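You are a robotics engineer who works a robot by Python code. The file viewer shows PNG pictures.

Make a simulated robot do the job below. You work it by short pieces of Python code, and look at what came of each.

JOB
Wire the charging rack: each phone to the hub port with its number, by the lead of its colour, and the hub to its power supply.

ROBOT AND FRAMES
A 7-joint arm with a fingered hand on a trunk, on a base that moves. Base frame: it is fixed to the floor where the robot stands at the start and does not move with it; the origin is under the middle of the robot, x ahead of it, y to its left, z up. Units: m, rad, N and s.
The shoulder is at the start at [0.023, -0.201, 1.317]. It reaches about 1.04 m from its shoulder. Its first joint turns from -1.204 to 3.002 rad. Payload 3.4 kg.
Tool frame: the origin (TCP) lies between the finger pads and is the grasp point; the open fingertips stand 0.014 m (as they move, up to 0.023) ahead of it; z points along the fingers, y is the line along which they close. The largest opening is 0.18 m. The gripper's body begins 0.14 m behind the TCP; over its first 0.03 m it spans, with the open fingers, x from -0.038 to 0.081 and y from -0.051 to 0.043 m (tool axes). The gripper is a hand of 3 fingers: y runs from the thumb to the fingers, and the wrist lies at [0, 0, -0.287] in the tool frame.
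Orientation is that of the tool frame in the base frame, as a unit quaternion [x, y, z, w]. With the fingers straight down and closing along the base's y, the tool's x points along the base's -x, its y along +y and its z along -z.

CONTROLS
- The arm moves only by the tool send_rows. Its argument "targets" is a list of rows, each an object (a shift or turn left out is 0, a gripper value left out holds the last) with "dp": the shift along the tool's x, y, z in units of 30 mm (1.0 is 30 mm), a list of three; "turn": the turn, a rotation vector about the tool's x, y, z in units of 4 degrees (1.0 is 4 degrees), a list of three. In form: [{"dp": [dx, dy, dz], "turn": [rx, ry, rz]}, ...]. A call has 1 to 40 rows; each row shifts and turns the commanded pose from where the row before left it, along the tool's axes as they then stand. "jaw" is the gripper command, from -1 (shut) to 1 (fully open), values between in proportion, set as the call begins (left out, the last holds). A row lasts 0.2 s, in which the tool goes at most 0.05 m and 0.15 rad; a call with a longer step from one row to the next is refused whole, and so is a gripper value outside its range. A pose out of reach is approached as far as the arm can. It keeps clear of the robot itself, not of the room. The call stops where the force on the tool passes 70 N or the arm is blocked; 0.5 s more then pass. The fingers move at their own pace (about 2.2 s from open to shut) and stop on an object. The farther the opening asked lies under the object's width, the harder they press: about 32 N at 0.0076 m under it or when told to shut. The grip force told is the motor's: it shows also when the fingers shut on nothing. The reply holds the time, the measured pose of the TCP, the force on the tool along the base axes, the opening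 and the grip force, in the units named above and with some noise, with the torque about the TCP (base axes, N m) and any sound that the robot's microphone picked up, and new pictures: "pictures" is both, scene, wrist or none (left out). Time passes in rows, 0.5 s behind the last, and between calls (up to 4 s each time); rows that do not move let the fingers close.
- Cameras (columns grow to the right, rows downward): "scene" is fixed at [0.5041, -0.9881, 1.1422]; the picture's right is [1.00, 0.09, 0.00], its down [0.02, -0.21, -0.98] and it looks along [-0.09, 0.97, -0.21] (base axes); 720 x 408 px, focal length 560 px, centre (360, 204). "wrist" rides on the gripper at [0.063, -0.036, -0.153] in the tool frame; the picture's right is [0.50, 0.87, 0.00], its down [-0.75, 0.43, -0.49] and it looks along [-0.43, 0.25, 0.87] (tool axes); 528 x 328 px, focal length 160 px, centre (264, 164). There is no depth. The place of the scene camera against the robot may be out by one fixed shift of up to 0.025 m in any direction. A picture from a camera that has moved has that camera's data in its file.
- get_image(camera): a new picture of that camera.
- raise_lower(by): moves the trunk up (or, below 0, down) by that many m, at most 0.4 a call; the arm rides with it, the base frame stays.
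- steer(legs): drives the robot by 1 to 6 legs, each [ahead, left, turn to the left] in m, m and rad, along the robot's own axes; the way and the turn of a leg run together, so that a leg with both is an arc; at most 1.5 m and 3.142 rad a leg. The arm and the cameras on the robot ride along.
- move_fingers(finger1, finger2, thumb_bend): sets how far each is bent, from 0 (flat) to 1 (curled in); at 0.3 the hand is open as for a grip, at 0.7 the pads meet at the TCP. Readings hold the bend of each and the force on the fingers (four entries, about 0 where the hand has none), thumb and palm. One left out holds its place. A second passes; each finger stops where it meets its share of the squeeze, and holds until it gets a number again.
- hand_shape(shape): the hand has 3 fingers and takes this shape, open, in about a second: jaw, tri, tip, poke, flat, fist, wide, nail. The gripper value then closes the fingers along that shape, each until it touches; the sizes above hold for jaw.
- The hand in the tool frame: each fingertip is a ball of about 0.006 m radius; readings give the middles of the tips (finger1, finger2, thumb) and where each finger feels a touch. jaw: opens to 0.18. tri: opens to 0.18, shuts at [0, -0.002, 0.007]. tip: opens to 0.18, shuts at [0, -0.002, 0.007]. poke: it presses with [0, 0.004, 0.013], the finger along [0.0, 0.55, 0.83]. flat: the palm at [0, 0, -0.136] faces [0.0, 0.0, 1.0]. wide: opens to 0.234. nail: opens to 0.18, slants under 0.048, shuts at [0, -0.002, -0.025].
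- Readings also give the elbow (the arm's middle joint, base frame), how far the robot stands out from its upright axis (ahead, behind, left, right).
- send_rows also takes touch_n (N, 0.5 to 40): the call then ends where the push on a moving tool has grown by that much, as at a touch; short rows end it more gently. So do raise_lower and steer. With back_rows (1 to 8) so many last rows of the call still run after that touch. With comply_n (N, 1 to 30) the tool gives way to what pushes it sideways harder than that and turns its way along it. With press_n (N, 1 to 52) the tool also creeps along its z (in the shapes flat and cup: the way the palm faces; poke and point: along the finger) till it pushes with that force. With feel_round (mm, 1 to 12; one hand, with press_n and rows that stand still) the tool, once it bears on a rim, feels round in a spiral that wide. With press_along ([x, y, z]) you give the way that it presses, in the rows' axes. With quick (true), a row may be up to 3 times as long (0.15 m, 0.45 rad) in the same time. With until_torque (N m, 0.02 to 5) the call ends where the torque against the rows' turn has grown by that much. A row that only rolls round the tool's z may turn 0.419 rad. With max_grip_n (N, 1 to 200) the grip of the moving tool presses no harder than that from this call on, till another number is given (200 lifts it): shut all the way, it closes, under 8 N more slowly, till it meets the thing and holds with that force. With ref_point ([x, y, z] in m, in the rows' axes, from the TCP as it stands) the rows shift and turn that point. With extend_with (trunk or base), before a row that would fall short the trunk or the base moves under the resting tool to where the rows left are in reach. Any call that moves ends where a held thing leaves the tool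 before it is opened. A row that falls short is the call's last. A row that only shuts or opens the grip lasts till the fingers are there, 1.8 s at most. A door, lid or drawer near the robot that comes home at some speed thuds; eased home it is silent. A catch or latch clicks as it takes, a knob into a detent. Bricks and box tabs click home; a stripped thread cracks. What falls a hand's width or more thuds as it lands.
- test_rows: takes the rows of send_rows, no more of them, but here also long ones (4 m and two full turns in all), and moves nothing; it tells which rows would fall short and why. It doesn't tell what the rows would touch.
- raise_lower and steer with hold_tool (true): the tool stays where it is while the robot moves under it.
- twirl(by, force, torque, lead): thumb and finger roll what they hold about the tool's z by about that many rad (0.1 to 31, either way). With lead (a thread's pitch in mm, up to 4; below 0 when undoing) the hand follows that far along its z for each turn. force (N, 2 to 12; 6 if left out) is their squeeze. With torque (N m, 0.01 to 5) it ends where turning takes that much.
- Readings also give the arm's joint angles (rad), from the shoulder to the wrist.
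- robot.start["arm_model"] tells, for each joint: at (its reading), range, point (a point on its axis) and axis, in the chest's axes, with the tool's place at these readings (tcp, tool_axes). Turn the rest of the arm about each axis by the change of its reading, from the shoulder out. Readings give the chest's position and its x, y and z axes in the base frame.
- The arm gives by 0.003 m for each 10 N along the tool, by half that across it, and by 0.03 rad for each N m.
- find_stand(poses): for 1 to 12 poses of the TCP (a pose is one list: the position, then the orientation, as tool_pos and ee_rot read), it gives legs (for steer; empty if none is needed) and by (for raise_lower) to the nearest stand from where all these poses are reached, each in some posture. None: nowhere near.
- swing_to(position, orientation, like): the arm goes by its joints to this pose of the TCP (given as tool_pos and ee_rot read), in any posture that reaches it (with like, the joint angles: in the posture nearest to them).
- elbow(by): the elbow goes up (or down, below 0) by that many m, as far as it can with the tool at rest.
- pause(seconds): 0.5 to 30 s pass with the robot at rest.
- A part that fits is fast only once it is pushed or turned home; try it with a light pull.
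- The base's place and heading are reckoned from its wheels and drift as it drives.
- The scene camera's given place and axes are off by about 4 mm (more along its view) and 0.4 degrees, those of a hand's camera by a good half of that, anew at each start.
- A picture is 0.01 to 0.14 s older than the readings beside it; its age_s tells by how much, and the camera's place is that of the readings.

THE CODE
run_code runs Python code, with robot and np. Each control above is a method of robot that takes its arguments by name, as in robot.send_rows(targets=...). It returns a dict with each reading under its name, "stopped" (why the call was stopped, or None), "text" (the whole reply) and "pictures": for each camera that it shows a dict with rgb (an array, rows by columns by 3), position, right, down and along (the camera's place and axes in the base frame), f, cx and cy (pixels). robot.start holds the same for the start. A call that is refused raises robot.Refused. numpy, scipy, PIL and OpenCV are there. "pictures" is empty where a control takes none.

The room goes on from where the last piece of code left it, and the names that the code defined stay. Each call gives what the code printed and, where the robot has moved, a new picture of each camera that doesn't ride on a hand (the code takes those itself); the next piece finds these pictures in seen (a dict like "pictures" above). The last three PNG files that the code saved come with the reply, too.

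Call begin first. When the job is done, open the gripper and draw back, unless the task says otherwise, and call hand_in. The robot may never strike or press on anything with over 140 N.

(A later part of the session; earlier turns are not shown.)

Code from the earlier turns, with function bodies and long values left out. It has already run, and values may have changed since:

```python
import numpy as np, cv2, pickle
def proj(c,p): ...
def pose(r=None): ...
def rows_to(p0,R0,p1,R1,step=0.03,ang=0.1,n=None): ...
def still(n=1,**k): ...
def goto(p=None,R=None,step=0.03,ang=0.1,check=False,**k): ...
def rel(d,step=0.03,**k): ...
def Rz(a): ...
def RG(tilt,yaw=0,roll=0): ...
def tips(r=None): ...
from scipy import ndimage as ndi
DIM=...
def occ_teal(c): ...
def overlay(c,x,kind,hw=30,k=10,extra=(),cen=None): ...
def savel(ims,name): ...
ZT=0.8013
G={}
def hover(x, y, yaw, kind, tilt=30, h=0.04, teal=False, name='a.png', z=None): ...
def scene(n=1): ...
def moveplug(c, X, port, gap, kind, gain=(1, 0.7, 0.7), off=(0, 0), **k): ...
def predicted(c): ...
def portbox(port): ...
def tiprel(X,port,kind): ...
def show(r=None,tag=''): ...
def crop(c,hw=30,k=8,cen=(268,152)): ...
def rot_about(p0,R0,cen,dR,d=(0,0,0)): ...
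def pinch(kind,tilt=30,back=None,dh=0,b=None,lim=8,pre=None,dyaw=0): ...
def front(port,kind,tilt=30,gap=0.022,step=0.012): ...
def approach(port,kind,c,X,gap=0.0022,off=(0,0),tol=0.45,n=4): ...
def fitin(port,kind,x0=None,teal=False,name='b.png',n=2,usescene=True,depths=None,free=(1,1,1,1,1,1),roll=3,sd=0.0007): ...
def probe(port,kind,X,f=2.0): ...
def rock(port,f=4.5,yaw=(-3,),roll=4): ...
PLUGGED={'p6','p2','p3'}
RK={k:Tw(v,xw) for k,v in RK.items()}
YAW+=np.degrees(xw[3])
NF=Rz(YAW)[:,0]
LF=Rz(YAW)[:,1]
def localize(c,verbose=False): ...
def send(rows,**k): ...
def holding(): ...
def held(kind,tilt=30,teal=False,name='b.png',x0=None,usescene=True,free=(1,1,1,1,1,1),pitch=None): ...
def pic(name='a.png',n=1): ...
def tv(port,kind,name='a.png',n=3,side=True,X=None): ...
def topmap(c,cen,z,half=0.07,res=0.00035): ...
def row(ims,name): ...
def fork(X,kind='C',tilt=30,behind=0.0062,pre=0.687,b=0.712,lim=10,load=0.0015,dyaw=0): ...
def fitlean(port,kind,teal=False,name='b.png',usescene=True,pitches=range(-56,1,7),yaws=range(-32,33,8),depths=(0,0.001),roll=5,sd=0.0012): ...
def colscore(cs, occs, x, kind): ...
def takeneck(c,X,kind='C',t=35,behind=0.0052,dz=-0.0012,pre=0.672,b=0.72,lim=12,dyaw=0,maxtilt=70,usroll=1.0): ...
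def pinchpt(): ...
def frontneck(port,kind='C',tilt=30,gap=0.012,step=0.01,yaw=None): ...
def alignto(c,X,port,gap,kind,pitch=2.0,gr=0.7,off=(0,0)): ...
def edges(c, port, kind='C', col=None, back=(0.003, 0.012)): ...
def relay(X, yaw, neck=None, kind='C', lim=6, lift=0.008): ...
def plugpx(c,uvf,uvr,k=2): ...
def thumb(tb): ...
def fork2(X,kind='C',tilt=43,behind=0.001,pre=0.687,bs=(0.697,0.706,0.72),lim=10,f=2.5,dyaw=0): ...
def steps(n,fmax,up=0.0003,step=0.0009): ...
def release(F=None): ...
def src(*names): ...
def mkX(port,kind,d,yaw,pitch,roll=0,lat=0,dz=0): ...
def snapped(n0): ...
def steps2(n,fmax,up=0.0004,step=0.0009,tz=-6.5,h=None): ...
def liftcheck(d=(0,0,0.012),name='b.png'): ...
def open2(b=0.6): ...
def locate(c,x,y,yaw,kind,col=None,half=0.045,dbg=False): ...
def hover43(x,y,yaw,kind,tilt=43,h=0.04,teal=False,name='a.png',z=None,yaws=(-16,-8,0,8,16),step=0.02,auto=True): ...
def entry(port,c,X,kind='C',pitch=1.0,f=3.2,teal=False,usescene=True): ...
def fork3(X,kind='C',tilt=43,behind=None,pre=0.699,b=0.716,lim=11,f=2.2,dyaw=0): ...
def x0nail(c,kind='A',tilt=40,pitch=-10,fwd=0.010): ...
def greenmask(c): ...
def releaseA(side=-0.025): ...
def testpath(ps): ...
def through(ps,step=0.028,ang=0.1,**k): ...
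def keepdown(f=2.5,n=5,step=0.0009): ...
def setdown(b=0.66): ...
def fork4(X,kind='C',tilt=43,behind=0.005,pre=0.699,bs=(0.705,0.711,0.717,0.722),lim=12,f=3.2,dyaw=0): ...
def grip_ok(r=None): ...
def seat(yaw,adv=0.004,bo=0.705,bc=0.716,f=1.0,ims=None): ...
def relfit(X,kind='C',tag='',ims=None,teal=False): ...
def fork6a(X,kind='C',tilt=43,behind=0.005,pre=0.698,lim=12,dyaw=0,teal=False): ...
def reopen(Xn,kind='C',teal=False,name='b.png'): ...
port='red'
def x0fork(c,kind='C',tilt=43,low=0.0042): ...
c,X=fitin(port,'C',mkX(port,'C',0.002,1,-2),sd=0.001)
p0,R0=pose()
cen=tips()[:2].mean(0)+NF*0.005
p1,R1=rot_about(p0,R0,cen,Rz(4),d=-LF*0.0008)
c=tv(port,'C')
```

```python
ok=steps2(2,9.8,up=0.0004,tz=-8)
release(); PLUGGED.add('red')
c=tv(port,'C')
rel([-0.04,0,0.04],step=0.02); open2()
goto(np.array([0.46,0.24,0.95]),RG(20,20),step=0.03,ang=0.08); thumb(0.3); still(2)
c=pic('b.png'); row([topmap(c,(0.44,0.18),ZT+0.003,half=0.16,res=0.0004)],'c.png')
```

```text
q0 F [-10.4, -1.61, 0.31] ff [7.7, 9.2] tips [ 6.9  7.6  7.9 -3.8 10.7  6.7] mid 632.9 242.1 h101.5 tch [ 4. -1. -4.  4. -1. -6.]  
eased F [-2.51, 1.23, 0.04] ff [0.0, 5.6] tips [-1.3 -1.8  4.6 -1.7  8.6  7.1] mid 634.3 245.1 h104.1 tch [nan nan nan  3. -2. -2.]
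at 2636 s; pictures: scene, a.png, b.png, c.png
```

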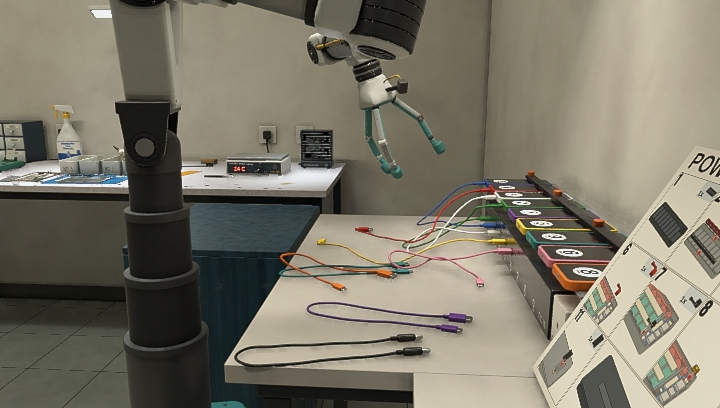

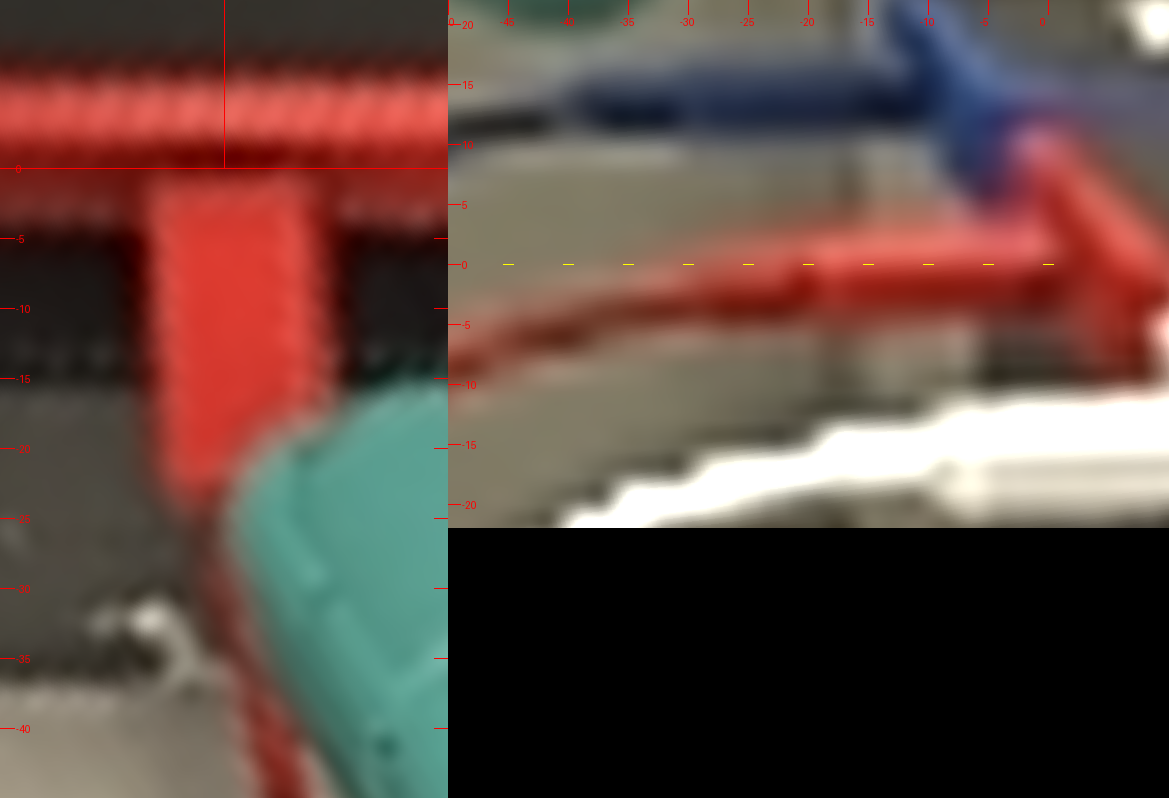

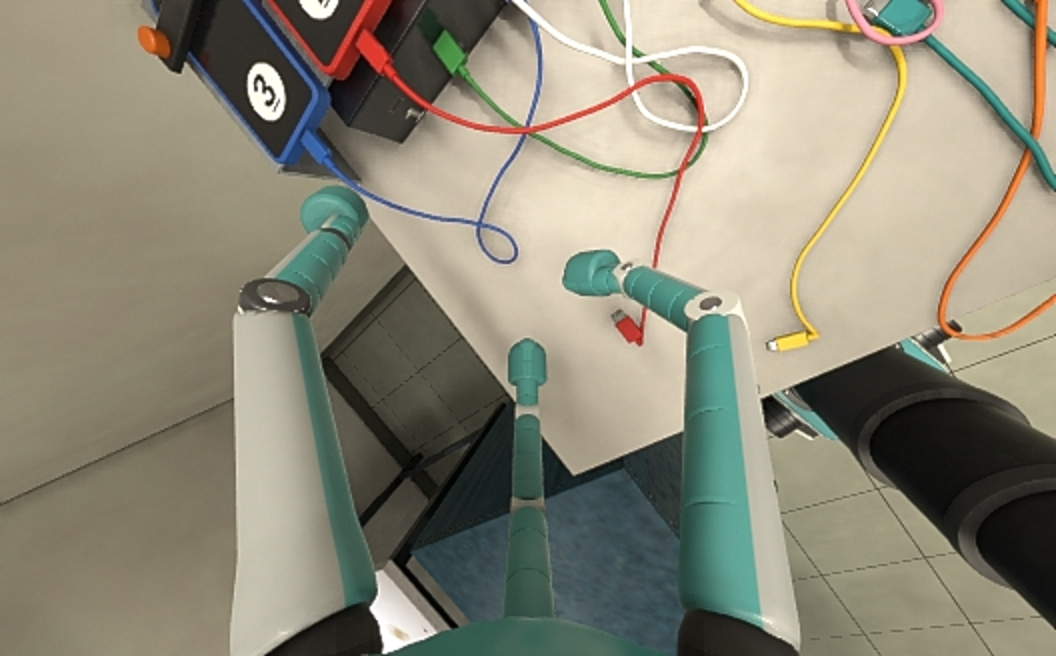

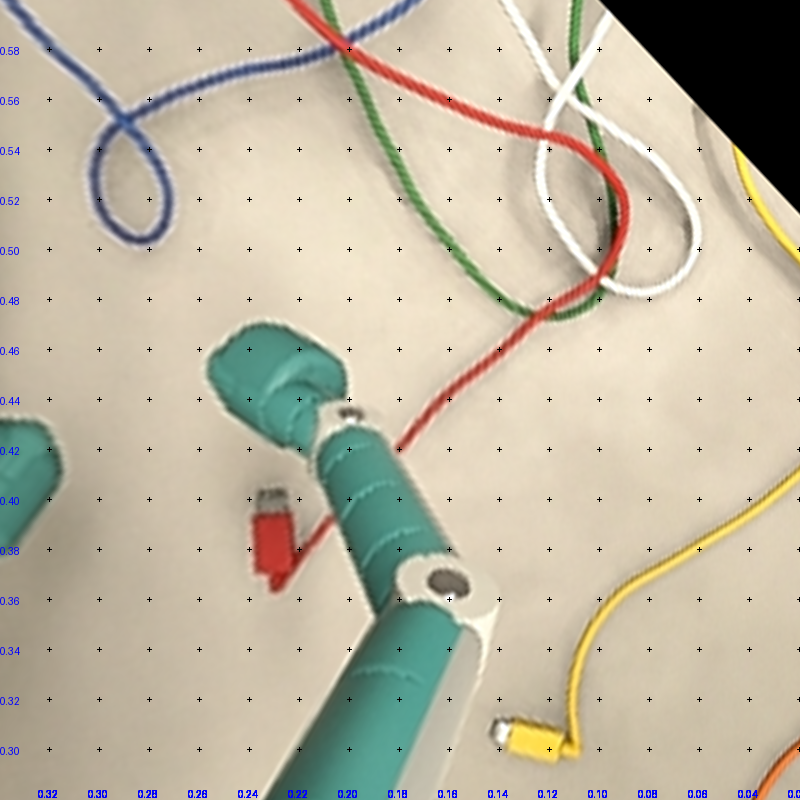

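```python
if '_occ_teal0' not in globals(): _occ_teal0=occ_teal
def occ_plug(c,port,kind='C',pad=1.0):
    D=DIM[kind];m=np.zeros(c['rgb'].shape[:2],np.uint8)
    for a0,a1,w,h in [(0,D['L'],D['W'],D['H']),(D['L'],D['L']+0.02,0.006,0.007)]:
        P=np.array([RK[port]-NF*a+LF*b*w/2+[0,0,z*h/2-0.1*max(0,a-D['L'])] for a in (a0,a1) for b in (-1,1) for z in (-1,1)])
        if ((P-c['position'])@np.array(c['along'])).min()<0.01: continue
        cv2.fillConvexPoly(m,cv2.convexHull(proj(c,P).round().astype(np.int32)),1)
    return ndi.binary_dilation(m>0,iterations=2)
def occ_teal(c):
    m=_occ_teal0(c)
    if c['rgb'].shape[1]==528:
        for p in G.get('mask',[]): m=m|occ_plug(c,p)
    return m
G['mask']=[]
thumb(1.0); G['col']='red'
X=hover(0.383,0.231,0,'A'); show()
```

```text
plug [0.3939 0.2302 0.8048 4.0679 0.     0.    ] rms 0.49 mid [0.3826 0.2294 0.8048] joints [1.11, 0.129, -1.901, 2.039, 0.574, -1.812, -0.897]
 F [-0.1, 0.18, -0.49] ff [0.0, 0.1] tips [ 24.2  13.9   8.  -24.3  14.1   8.2] mid 379.9 228.9 h37.2 tch [nan nan nan nan nan nan]
at 2644 s; pictures: scene, a.png
```

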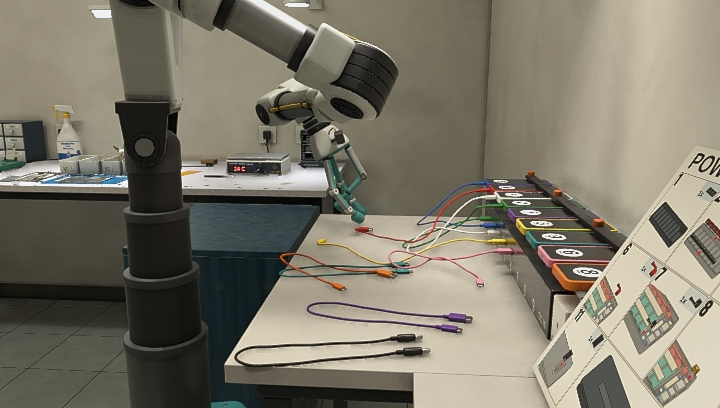

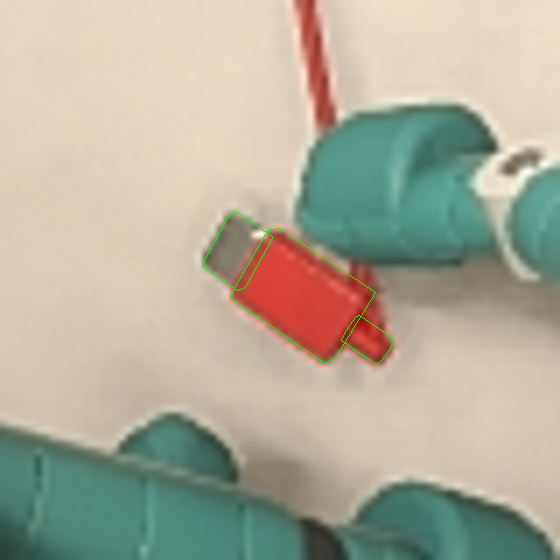

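```python
pinch('A',tilt=30,back=0.0115,dh=-0.0015,lim=10,pre=0.659); holding()
rel([0,0,0.012],step=0.004); holding()
r=through([((0.375,0.27,0.835),RG(30,50)),((0.38,0.325,0.835),RG(30,70))],step=0.015,ang=0.1); show(tag='left')
c=pic('a.png'); savel([crop(c,28,9)],'b.png')
```

```text
err [-0.6  1.  -1. ]
pre F [0.3, 0.49, 0.53] ff [0.1, 0.0] tips [ 14.9   7.6   7.3 -14.4   9.3   8. ] mid 379.6 230.2 h7.7 tch [nan nan nan nan nan nan]  
closed F [-0.03, 0.06, 3.96] ff [6.4, 7.0] tips [ 9.7  5.3  7.8 -9.4  4.7  7.9] mid 384.3 229.5 h11.3 tch [ 1.  2. -7.  1. -2. -7.]  
rows 13
left F [0.6, -0.2, -0.1] ff [5.2, 5.8] tips [  7.3   3.6   7.4 -10.5  12.6  10.7] mid 377.9 324.8 h22.1 tch [-1.  2. -7.  2.  1. -5.]
at 2656 s; pictures: scene, a.png, b.png
```

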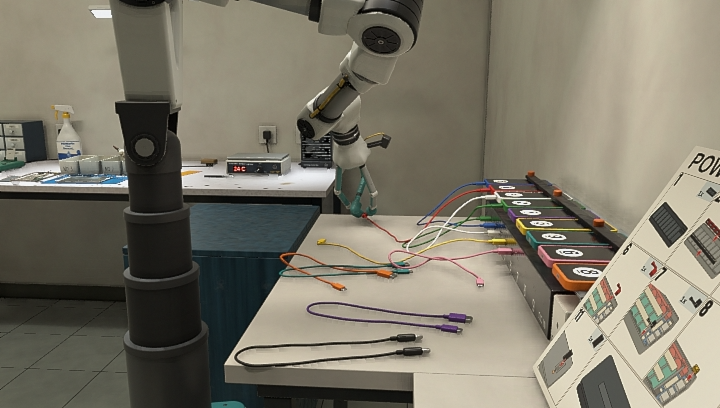

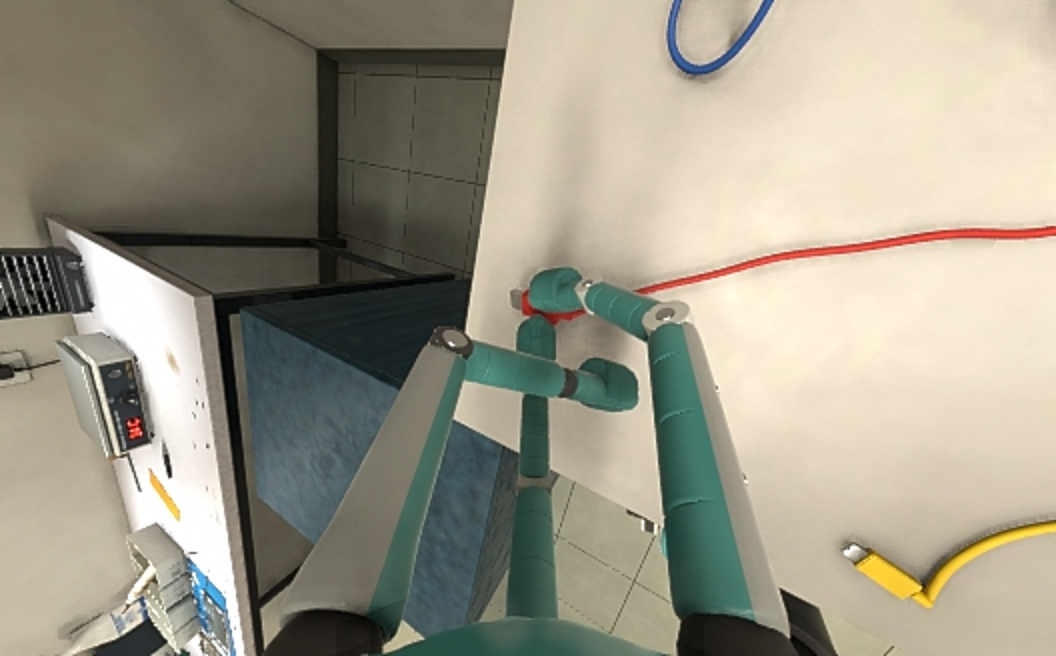

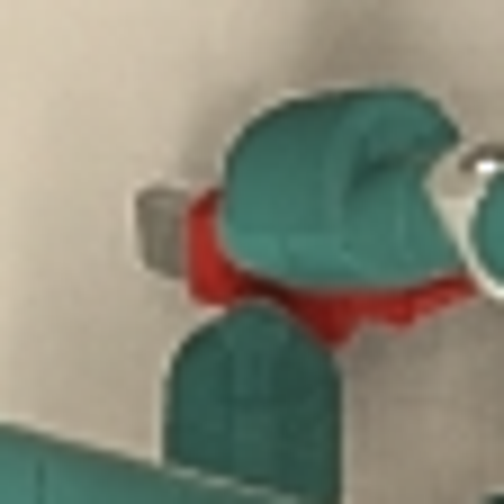

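```python
r=through([((0.43,0.315,0.828),RG(30,25))],step=0.012,ang=0.08); show(tag='moved')
rel([0,0,-0.012],step=0.0015,touch_n=1.5); open2(0.63); rel([0,0,0.004],step=0.004); still(1); rel([0,0,0.03],step=0.01); open2(); still(1)
c=look(1); x,y,yw=locate(c,0.43,0.315,55,'A')
X=hover(x,y,yw,'A'); c=pic('b.png')
```

```text
rows 10
moved F [0.0, -0.4, 0.3] ff [5.2, 5.7] tips [  7.3   3.6   7.4 -10.5  12.6  10.7] mid 427.7 316.1 h14.6 tch [-1.  2. -7.  3. -0. -5.]  
blob [0.4288 0.3164] 35.4 area 0.94
plug [ 0.4375  0.3235  0.8048 42.916   0.      0.    ] rms 0.41 mid [0.4292 0.3158 0.8048] joints [1.292, 0.154, -1.997, 1.922, 0.569, -1.283, -1.438]
at 2665 s; pictures: scene, a.png, b.png
```

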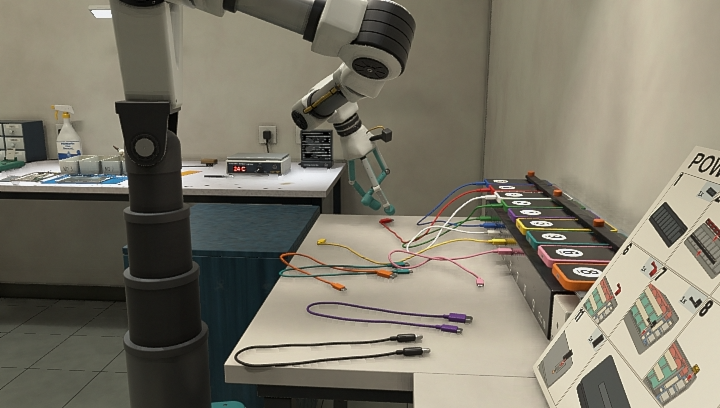

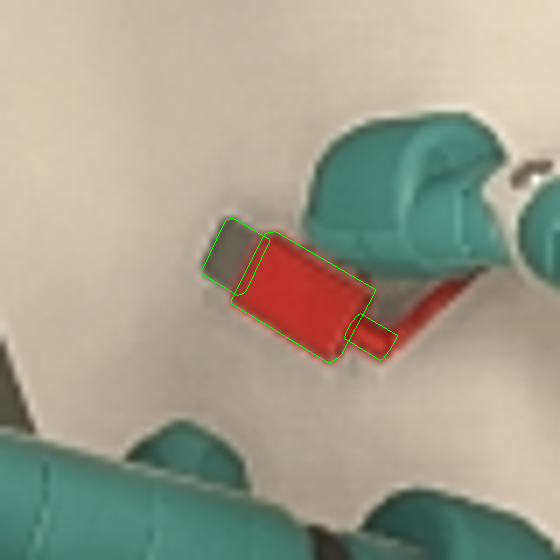

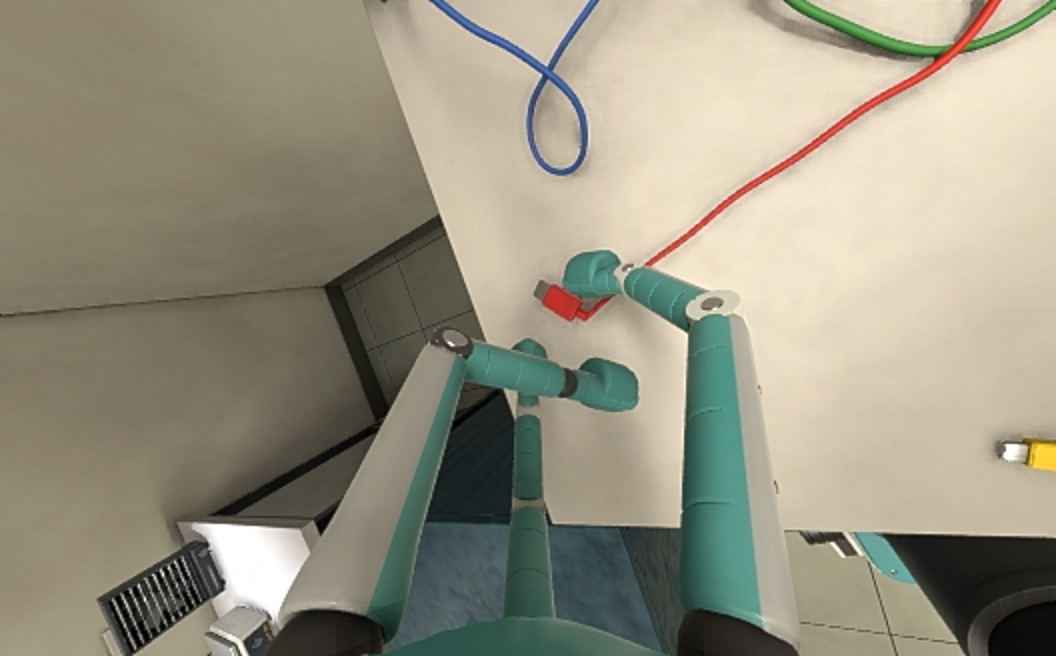

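```python
port='p1'; G['mask']=['red']
pinch('A',tilt=30,back=0.0135,dh=-0.0012,lim=10,pre=0.657); holding()
rel([0,0,0.012],step=0.004); holding()
r=through([((0.46,0.335,0.85),RG(30,40)),((0.53,0.325,0.872),RG(30,20)),((0.585,0.285,0.868),RG(30,5))],step=0.014,ang=0.06); show(tag='way'); holding()
c=pic('a.png'); savel([crop(c,28,9)],'b.png')
```

```text
err [-0.  -0.3  0.5]
pre F [-0.08, -0.42, 0.1] ff [0.0, 0.0] tips [ 14.6   8.9   6.9 -14.9   8.9   7.3] mid 425.0 311.4 h9.6 tch [nan nan nan nan nan nan]  
closed F [0.23, 0.37, 3.18] ff [6.1, 6.8] tips [ 10.2   4.7   7.9 -10.4   4.7   8.1] mid 428.8 314.8 h12.4 tch [-1.  2. -8.  3. -0. -8.]  
rows 14
way F [0.4, -0.2, -0.1] ff [6.0, 6.5] tips [  9.9   7.5   8.7 -10.4   5.9   9.2] mid 584.8 286.3 h55.9 tch [ 1.  2. -7.  0. -3. -6.]
at 2674 s; pictures: scene, a.png, b.png
```

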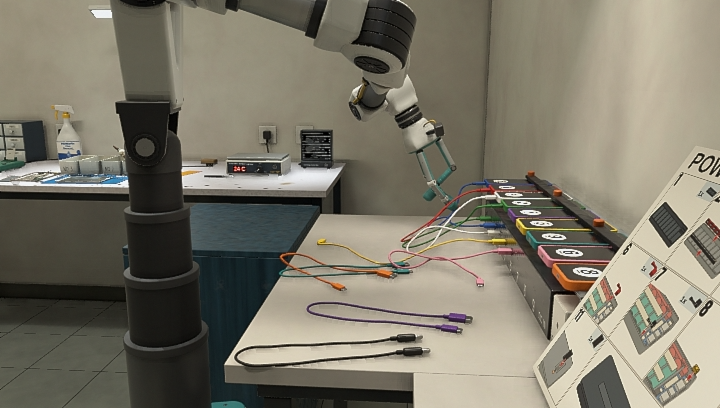

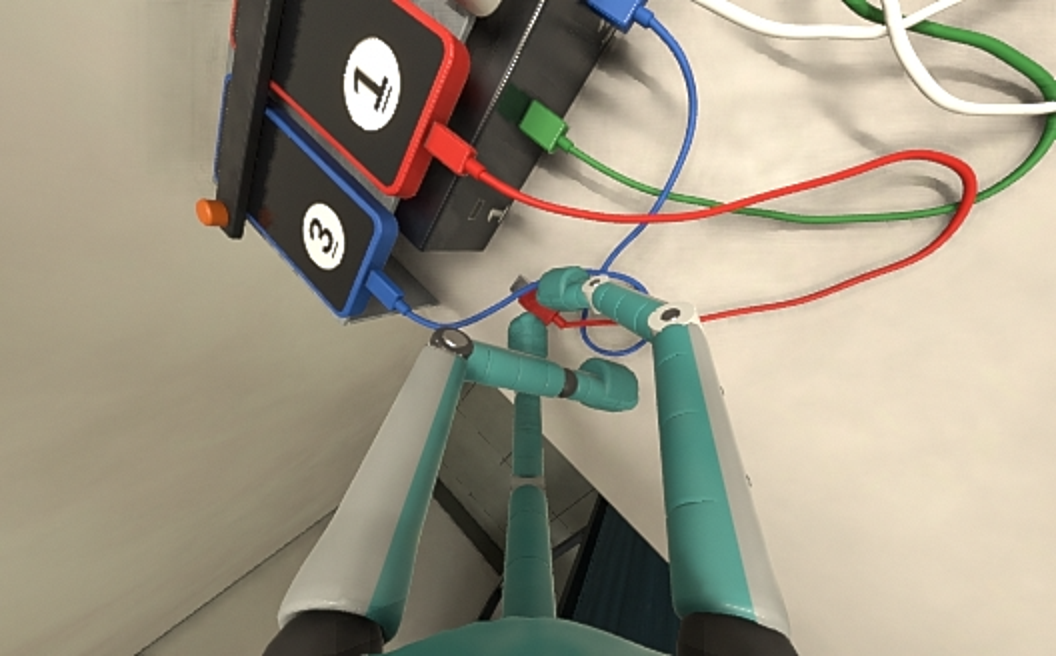

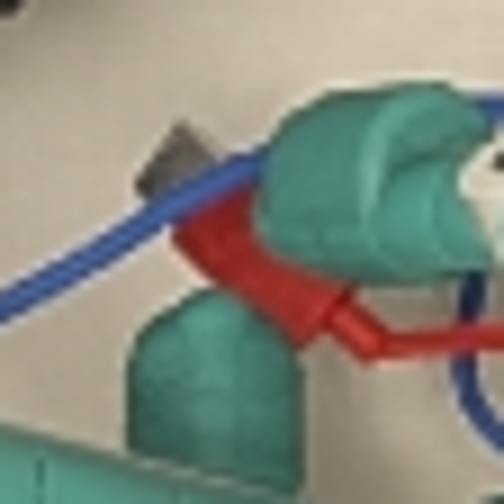

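```python
r=through([((0.535,0.30,0.872),RG(30,8)),((0.53,0.29,0.895),RG(30,5)),((0.555,0.255,0.895),RG(30,2)),((0.59,0.258,0.872),RG(30,YAW))],step=0.012,ang=0.06); show(tag='way'); holding()
c=pic('a.png'); savel([crop(c,28,9)],'b.png')
```

```text
rows 16
way F [0.0, -0.3, 0.0] ff [6.1, 6.0] tips [  9.9   7.5   8.7 -10.4   5.9   9.2] mid 588.2 258.6 h58.0 tch [ 1.  2. -7.  1. -2. -6.]
at 2678 s; pictures: scene, a.png, b.png
```

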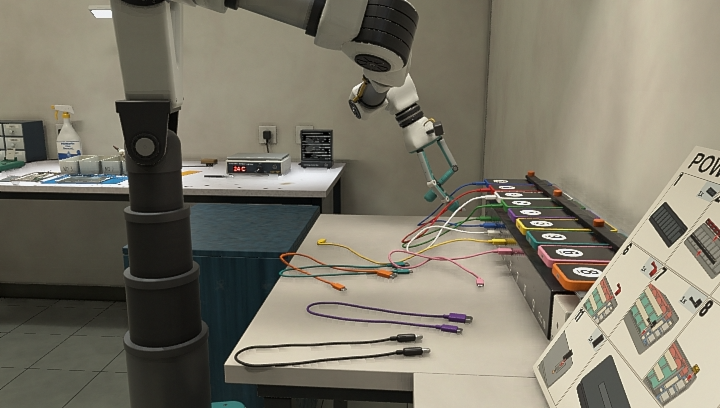

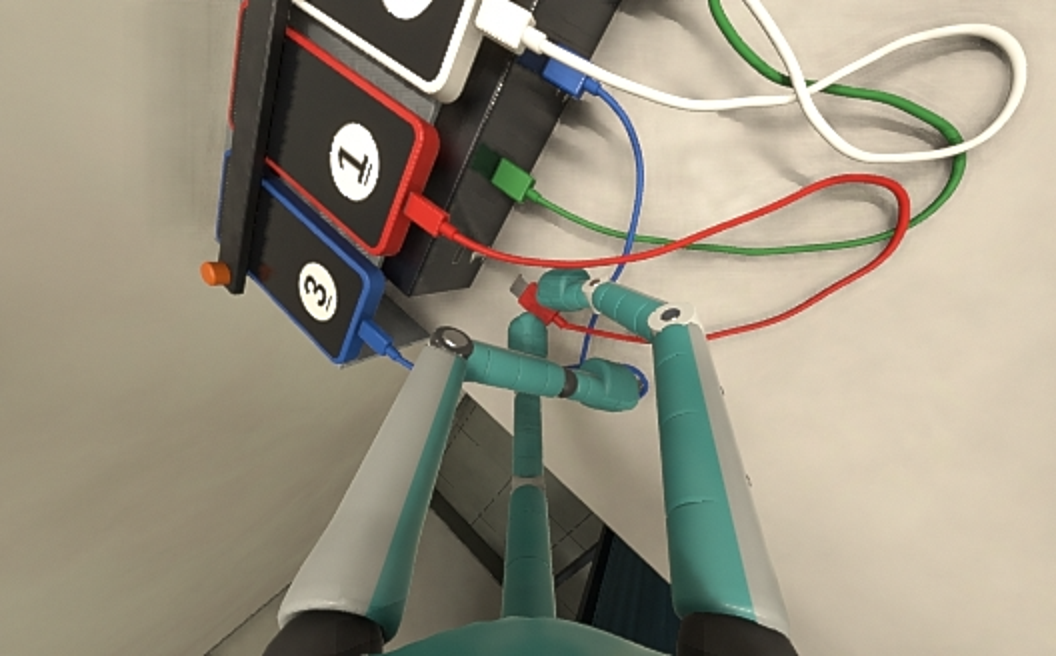

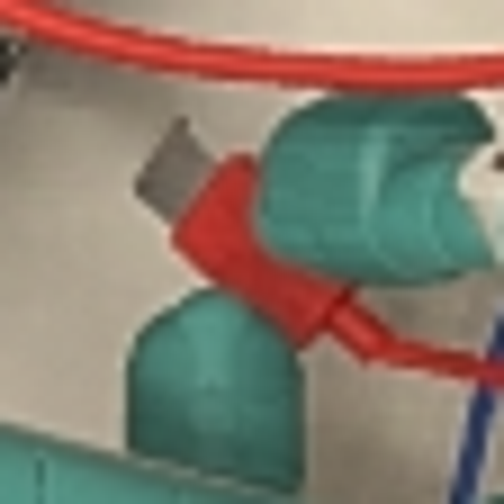

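```python
front(port,'A',tilt=30,gap=0.026,step=0.008); holding()
c=localize(look(2)); s=scene(2); best=None
for pt in (-8,4,16):
    x0=x0nail(c,tilt=30,pitch=pt,fwd=0.010); x0[3]-=4
    c,Xh=held('A',tilt=30,x0=x0,pitch=pt,name='h%d.png'%pt,free=(1,1,1,1,1,0))
    print('   tip',tiprel(Xh,port,'A').round(1))
```

```text
front F [-0.32, 0.09, -0.09] ff [6.2, 6.1] tips [  9.9   7.5   8.7 -10.4   5.9   9.2] mid 614.9 273.6 h45.8 tch [ 0.  2. -7. -0. -2. -6.]  
held [ 0.6289  0.2737  0.8385 -3.1698 -2.591   0.2337] rel ang [-4.2 -2.6  0. ] guess [-5.4 -8.   0.8] rms 0.56 pinch in plug [-13.7  -0.6   9.6]
   tip [-22.4   0.8  -2. ]
held [ 0.6289  0.2738  0.8383 -3.0777 -2.39    0.232 ] rel ang [-4.1 -2.4  0. ] guess [-5.4  4.   0.8] rms 0.58 pinch in plug [-13.7  -0.7   9.7]
   tip [-22.4   0.9  -2.3]
held [ 0.6288  0.2739  0.8382 -2.0376  0.1267  0.2406] rel ang [-3.1  0.1  0. ] guess [-5.4 16.   0.8] rms 0.63 pinch in plug [-14.   -0.5   9.2]
   tip [-22.5   1.2  -2.7]
at 2679 s; pictures: scene, h-8.png, h4.png, h16.png
```

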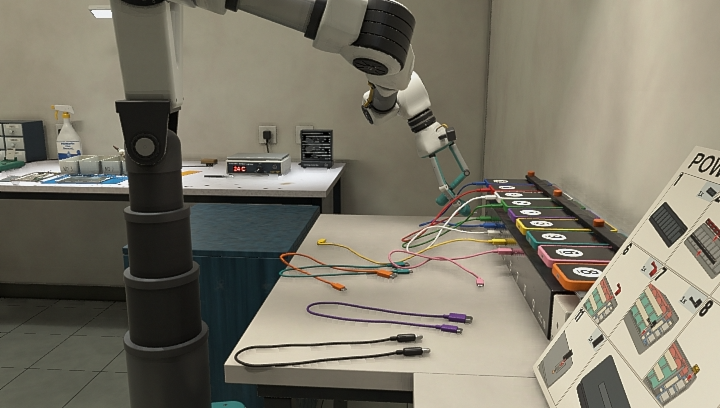

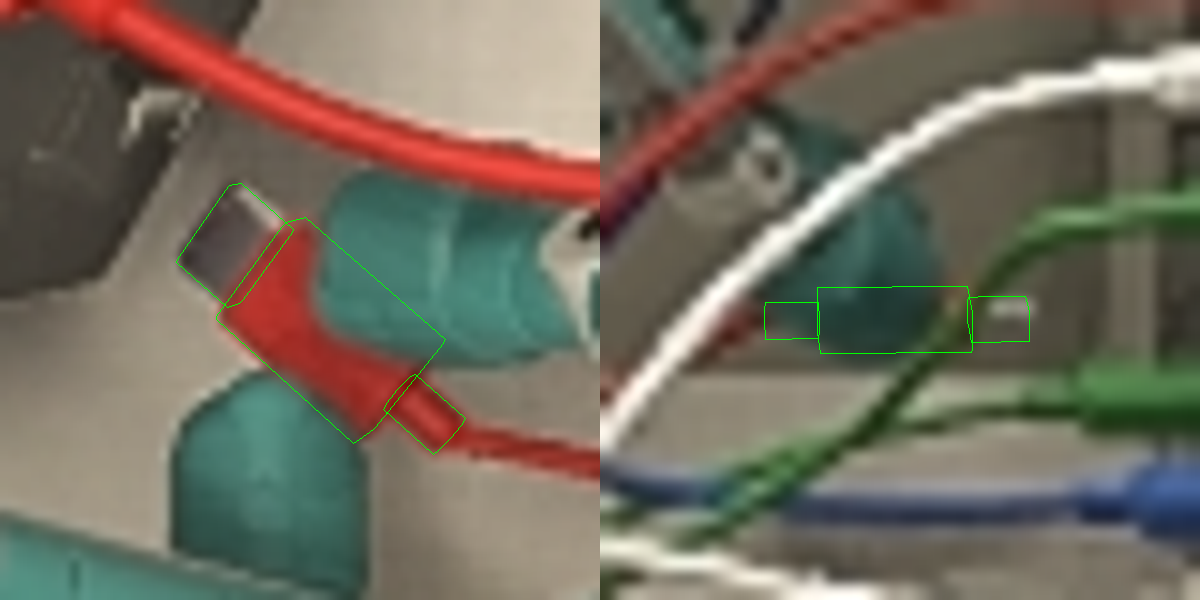

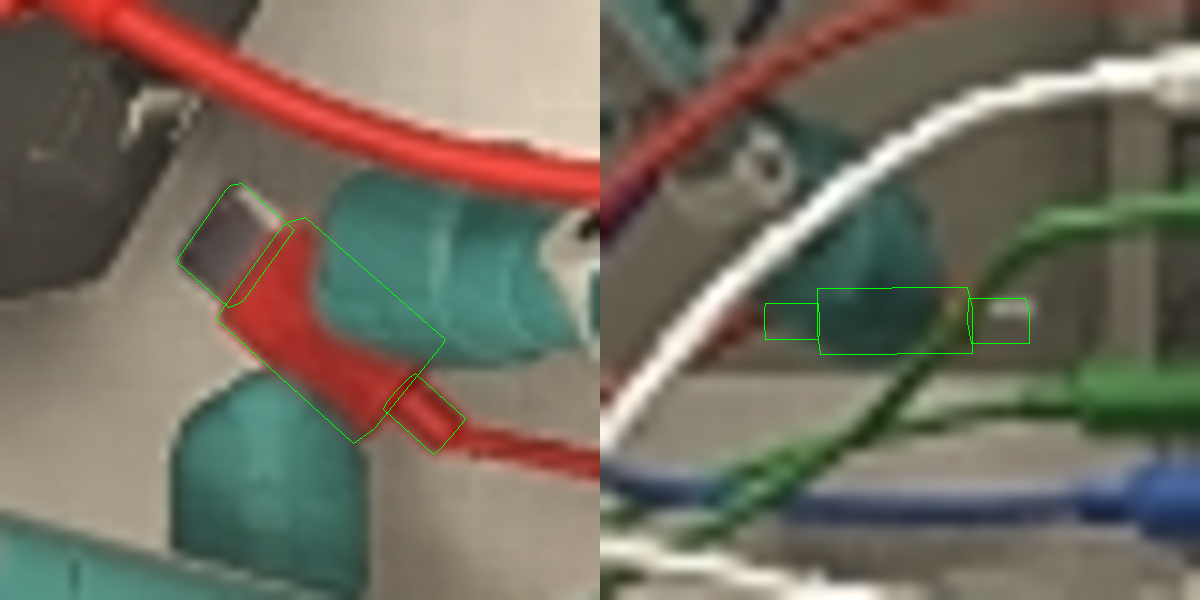

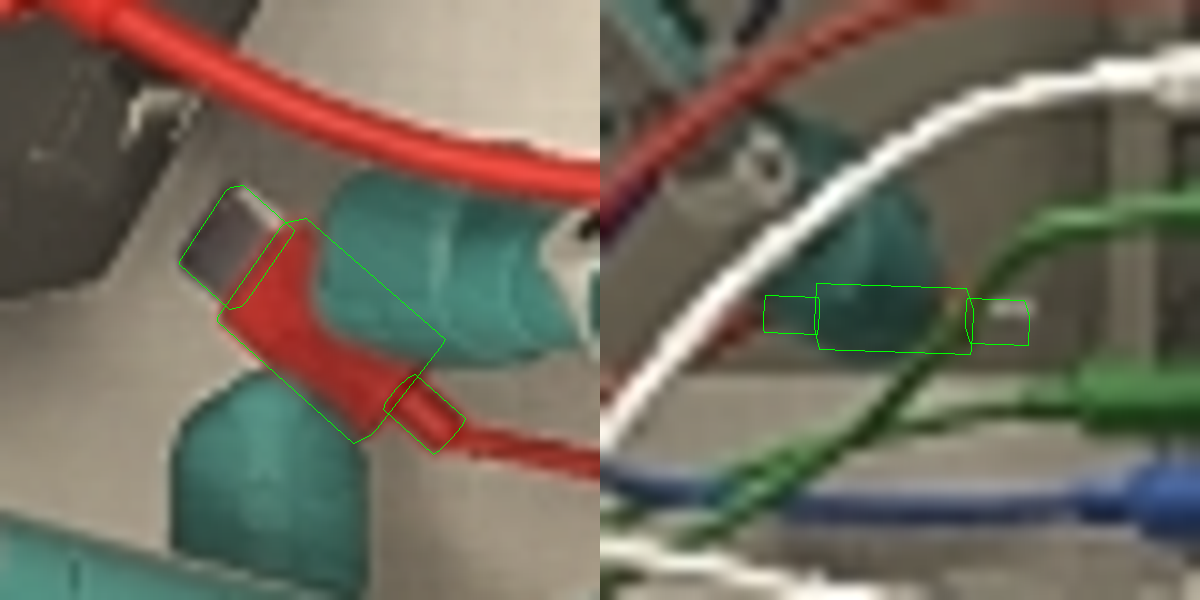

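```python
x0=x0nail(c,tilt=30,pitch=-3,fwd=0.012); x0[3]-=4
c,Xh=held('A',tilt=30,x0=x0,pitch=-3,free=(1,1,1,1,1,0),name='a.png')
d=Xh[:3]-c['position']; d/=np.linalg.norm(d); Xh[:3]-=d*0.0007
moveplug(c,Xh,port,0.006,'A',gain=(1,0.5,0)); show(wait())
c=localize(look(2),True); X=predicted(c); print(tiprel(X,port,'A').round(1))
s=scene(2); savel([overlay(c,X,'A',extra=[portbox(port)]),overlay(s,X,'A',hw=20,k=15,extra=[portbox(port)])],'a.png')
c,X=approach(port,'A',c,X,tol=0.55)
probe(port,'A',X,2.0)
c=localize(look(2),False);Xp=predicted(c);print('pred',tiprel(Xp,port,'A'))
s=scene(2); savel([overlay(c,Xp,'A',extra=[portbox(port)]),overlay(s,Xp,'A',hw=20,k=15,extra=[portbox(port)])],'b.png')
c=tv(port,'A',name='c.png')
```

```text
held [ 0.6288  0.2738  0.8385 -2.7593 -1.4208  0.2317] rel ang [-3.8 -1.4  0. ] guess [-5.4 -3.   0.8] rms 0.56 pinch in plug [-13.8  -0.5   9.3]
 F [-0.02, 0.27, -0.14] ff [6.3, 6.2] tips [  9.9   7.5   8.7 -10.4   5.9   9.2] mid 629.8 270.4 h47.9 tch [ 1.  2. -6.  1. -2. -6.]  
loc [ 1.42  0.1   0.22 -0.11  0.03  0.01] {'cblue': [0.0, -0.1], 'cred': [-0.1, 0.0]}
[-6.5 -0.6  0.8]
appr [-2.1  0.  -1. ]
appr [-2.  -0.7 -0.1]
appr [-2.3 -0.5  1.1]
appr [-2.  -0.  -0.3]
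touch F [-0.03, 0.04, 0.01] ff [5.9, 5.9] tips [  9.9   7.7   8.5 -10.4   5.9   9.2] mid 639.4 273.6 h48.0 tch [ 0.  3. -7.  1. -3. -6.]  
more F [0.19, -0.43, 0.3] ff [5.9, 5.8] tips [  9.9   7.7   8.5 -10.4   5.9   9.2] mid 639.3 273.7 h48.0 tch [-1.  3. -8. -0. -2. -6.]  
more F [-2.19, 0.46, 0.47] ff [5.9, 6.5] tips [  8.4   9.8   8.8 -10.8   6.2   9.9] mid 636.7 272.7 h48.0 tch [ 1.  1. -6.  2. -3. -7.]  
pred [1.8495 0.4186 1.0529]
at 2691 s; pictures: scene, a.png, b.png, c.png
```

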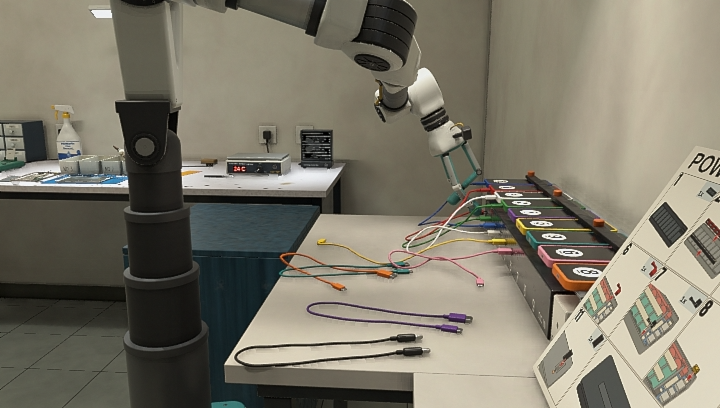

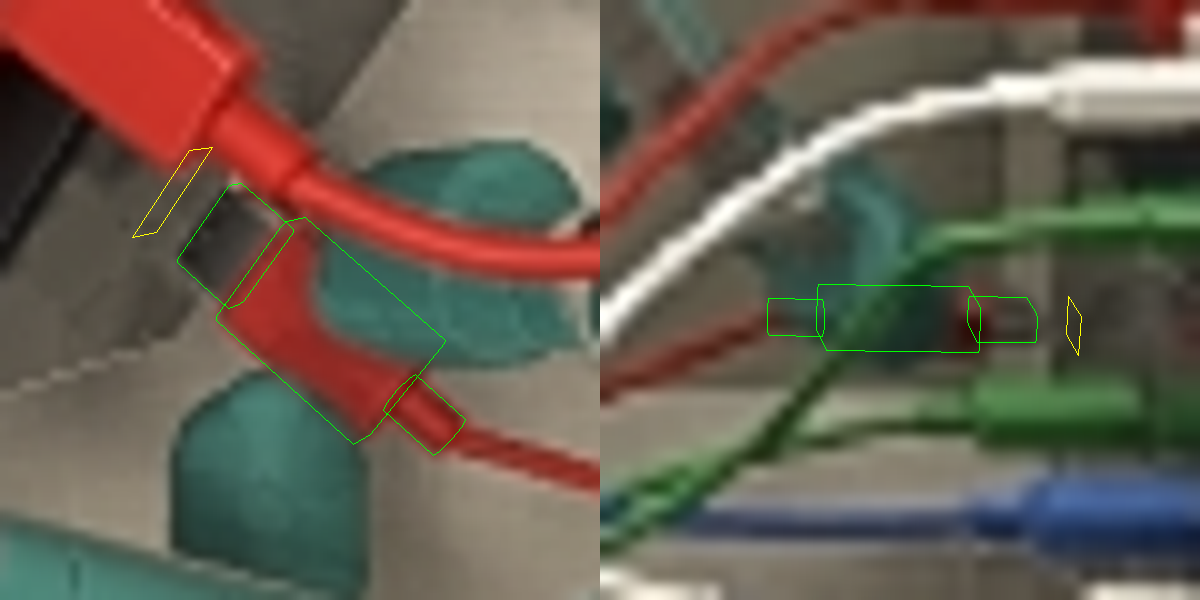

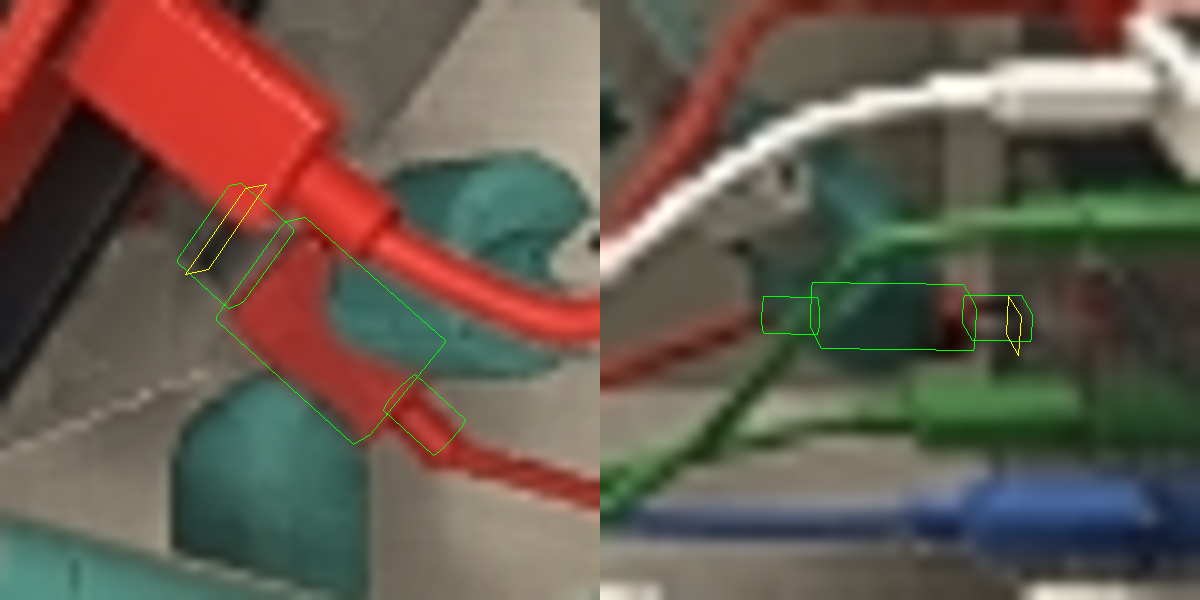

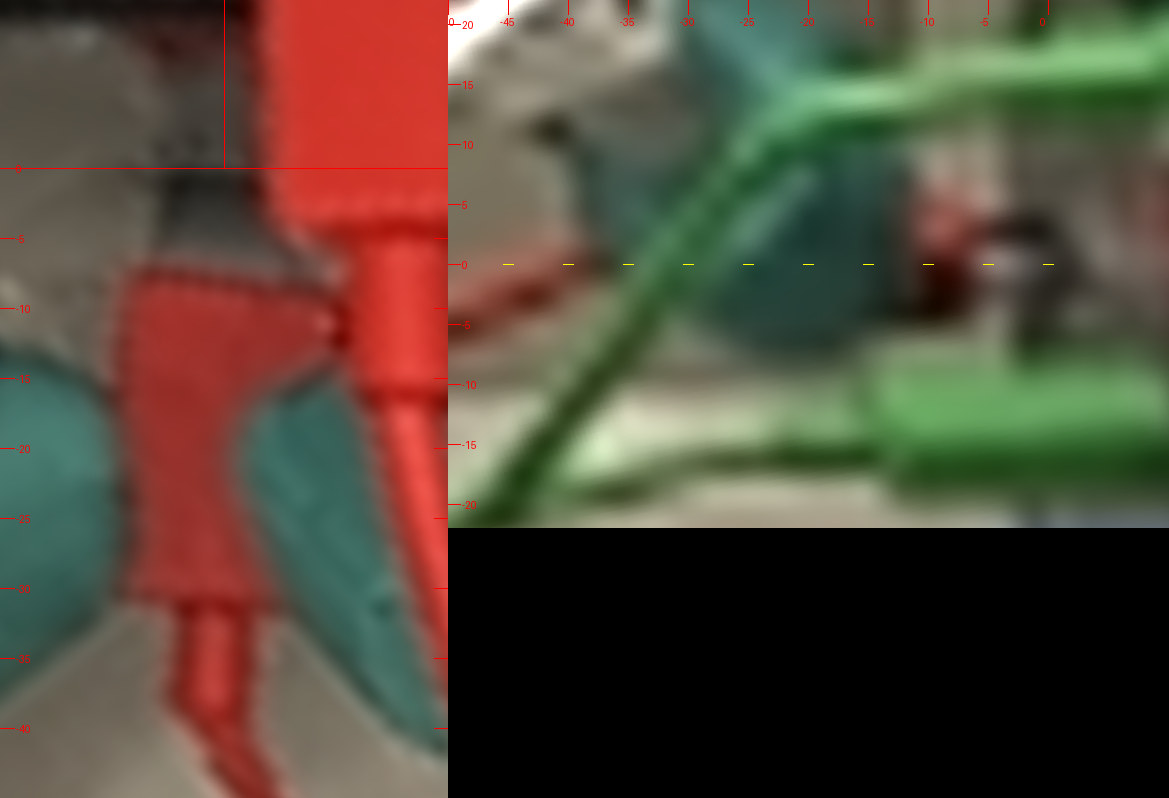

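```python
rel(LF*0.0005,step=0.001)
rock(port,f=1.8,yaw=(2.5,),roll=2.5)
c=tv(port,'A',name='c.png'); print('pred',tiprel(predicted(c),port,'A'))
```

```text
rock F [-2.68, 0.42, 0.43] ff [6.0, 6.3] tips [  8.4   9.8   8.8 -10.8   6.2   9.9] mid 638.5 273.1 h47.7 tch [ 1.  2. -6.  1. -2. -7.]  
pred [2.2359 0.8858 0.4716]
at 2695 s; pictures: scene, c.png
```

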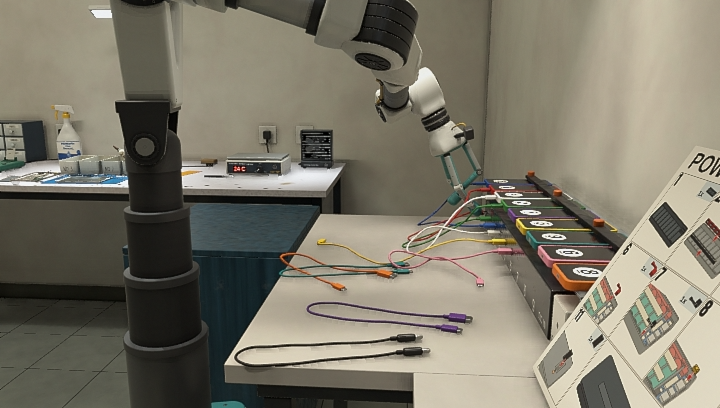

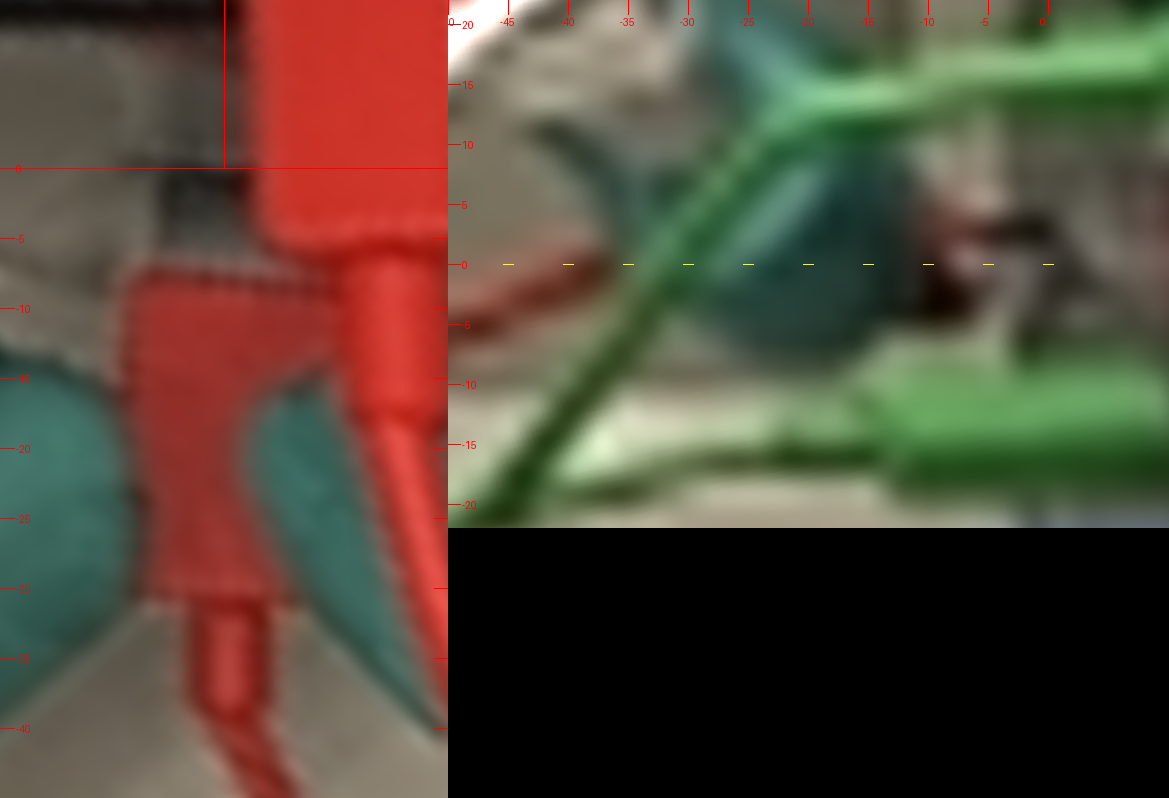

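```python
ok=steps2(3,3.6,up=0.0001,step=0.0008,tz=-9)
c=tv(port,'A',name='c.png'); print('pred',tiprel(predicted(c),port,'A'))
```

```text
q0 F [-2.76, 0.53, 0.33] ff [6.1, 6.3] tips [  8.4   9.8   8.8 -10.8   6.2   9.9] mid 638.5 273.2 h47.7 tch [ 2.  2. -7.  1. -2. -7.]  
q1 F [-1.5, 0.08, 0.0] ff [4.9, 5.2] tips [ 8.6  9.6  8.8 -9.7  5.3  8. ] mid 640.6 272.0 h48.9 tch [ 0.  2. -9.  1. -2. -9.]  
q2 F [-1.21, 0.64, 0.13] ff [0.0, 0.0] tips [ 3.3  8.4  6.8 -4.2  4.9  7.3] mid 641.5 272.3 h50.0 tch [nan nan nan nan nan nan]  
code221:8: RuntimeWarning: Mean of empty slice
  t=np.nanmean((touchw(r)-tips(r)[:2])[:,2])*1000
pred [5.4158 0.3753 0.5054]
at 2699 s; pictures: scene, c.png
```

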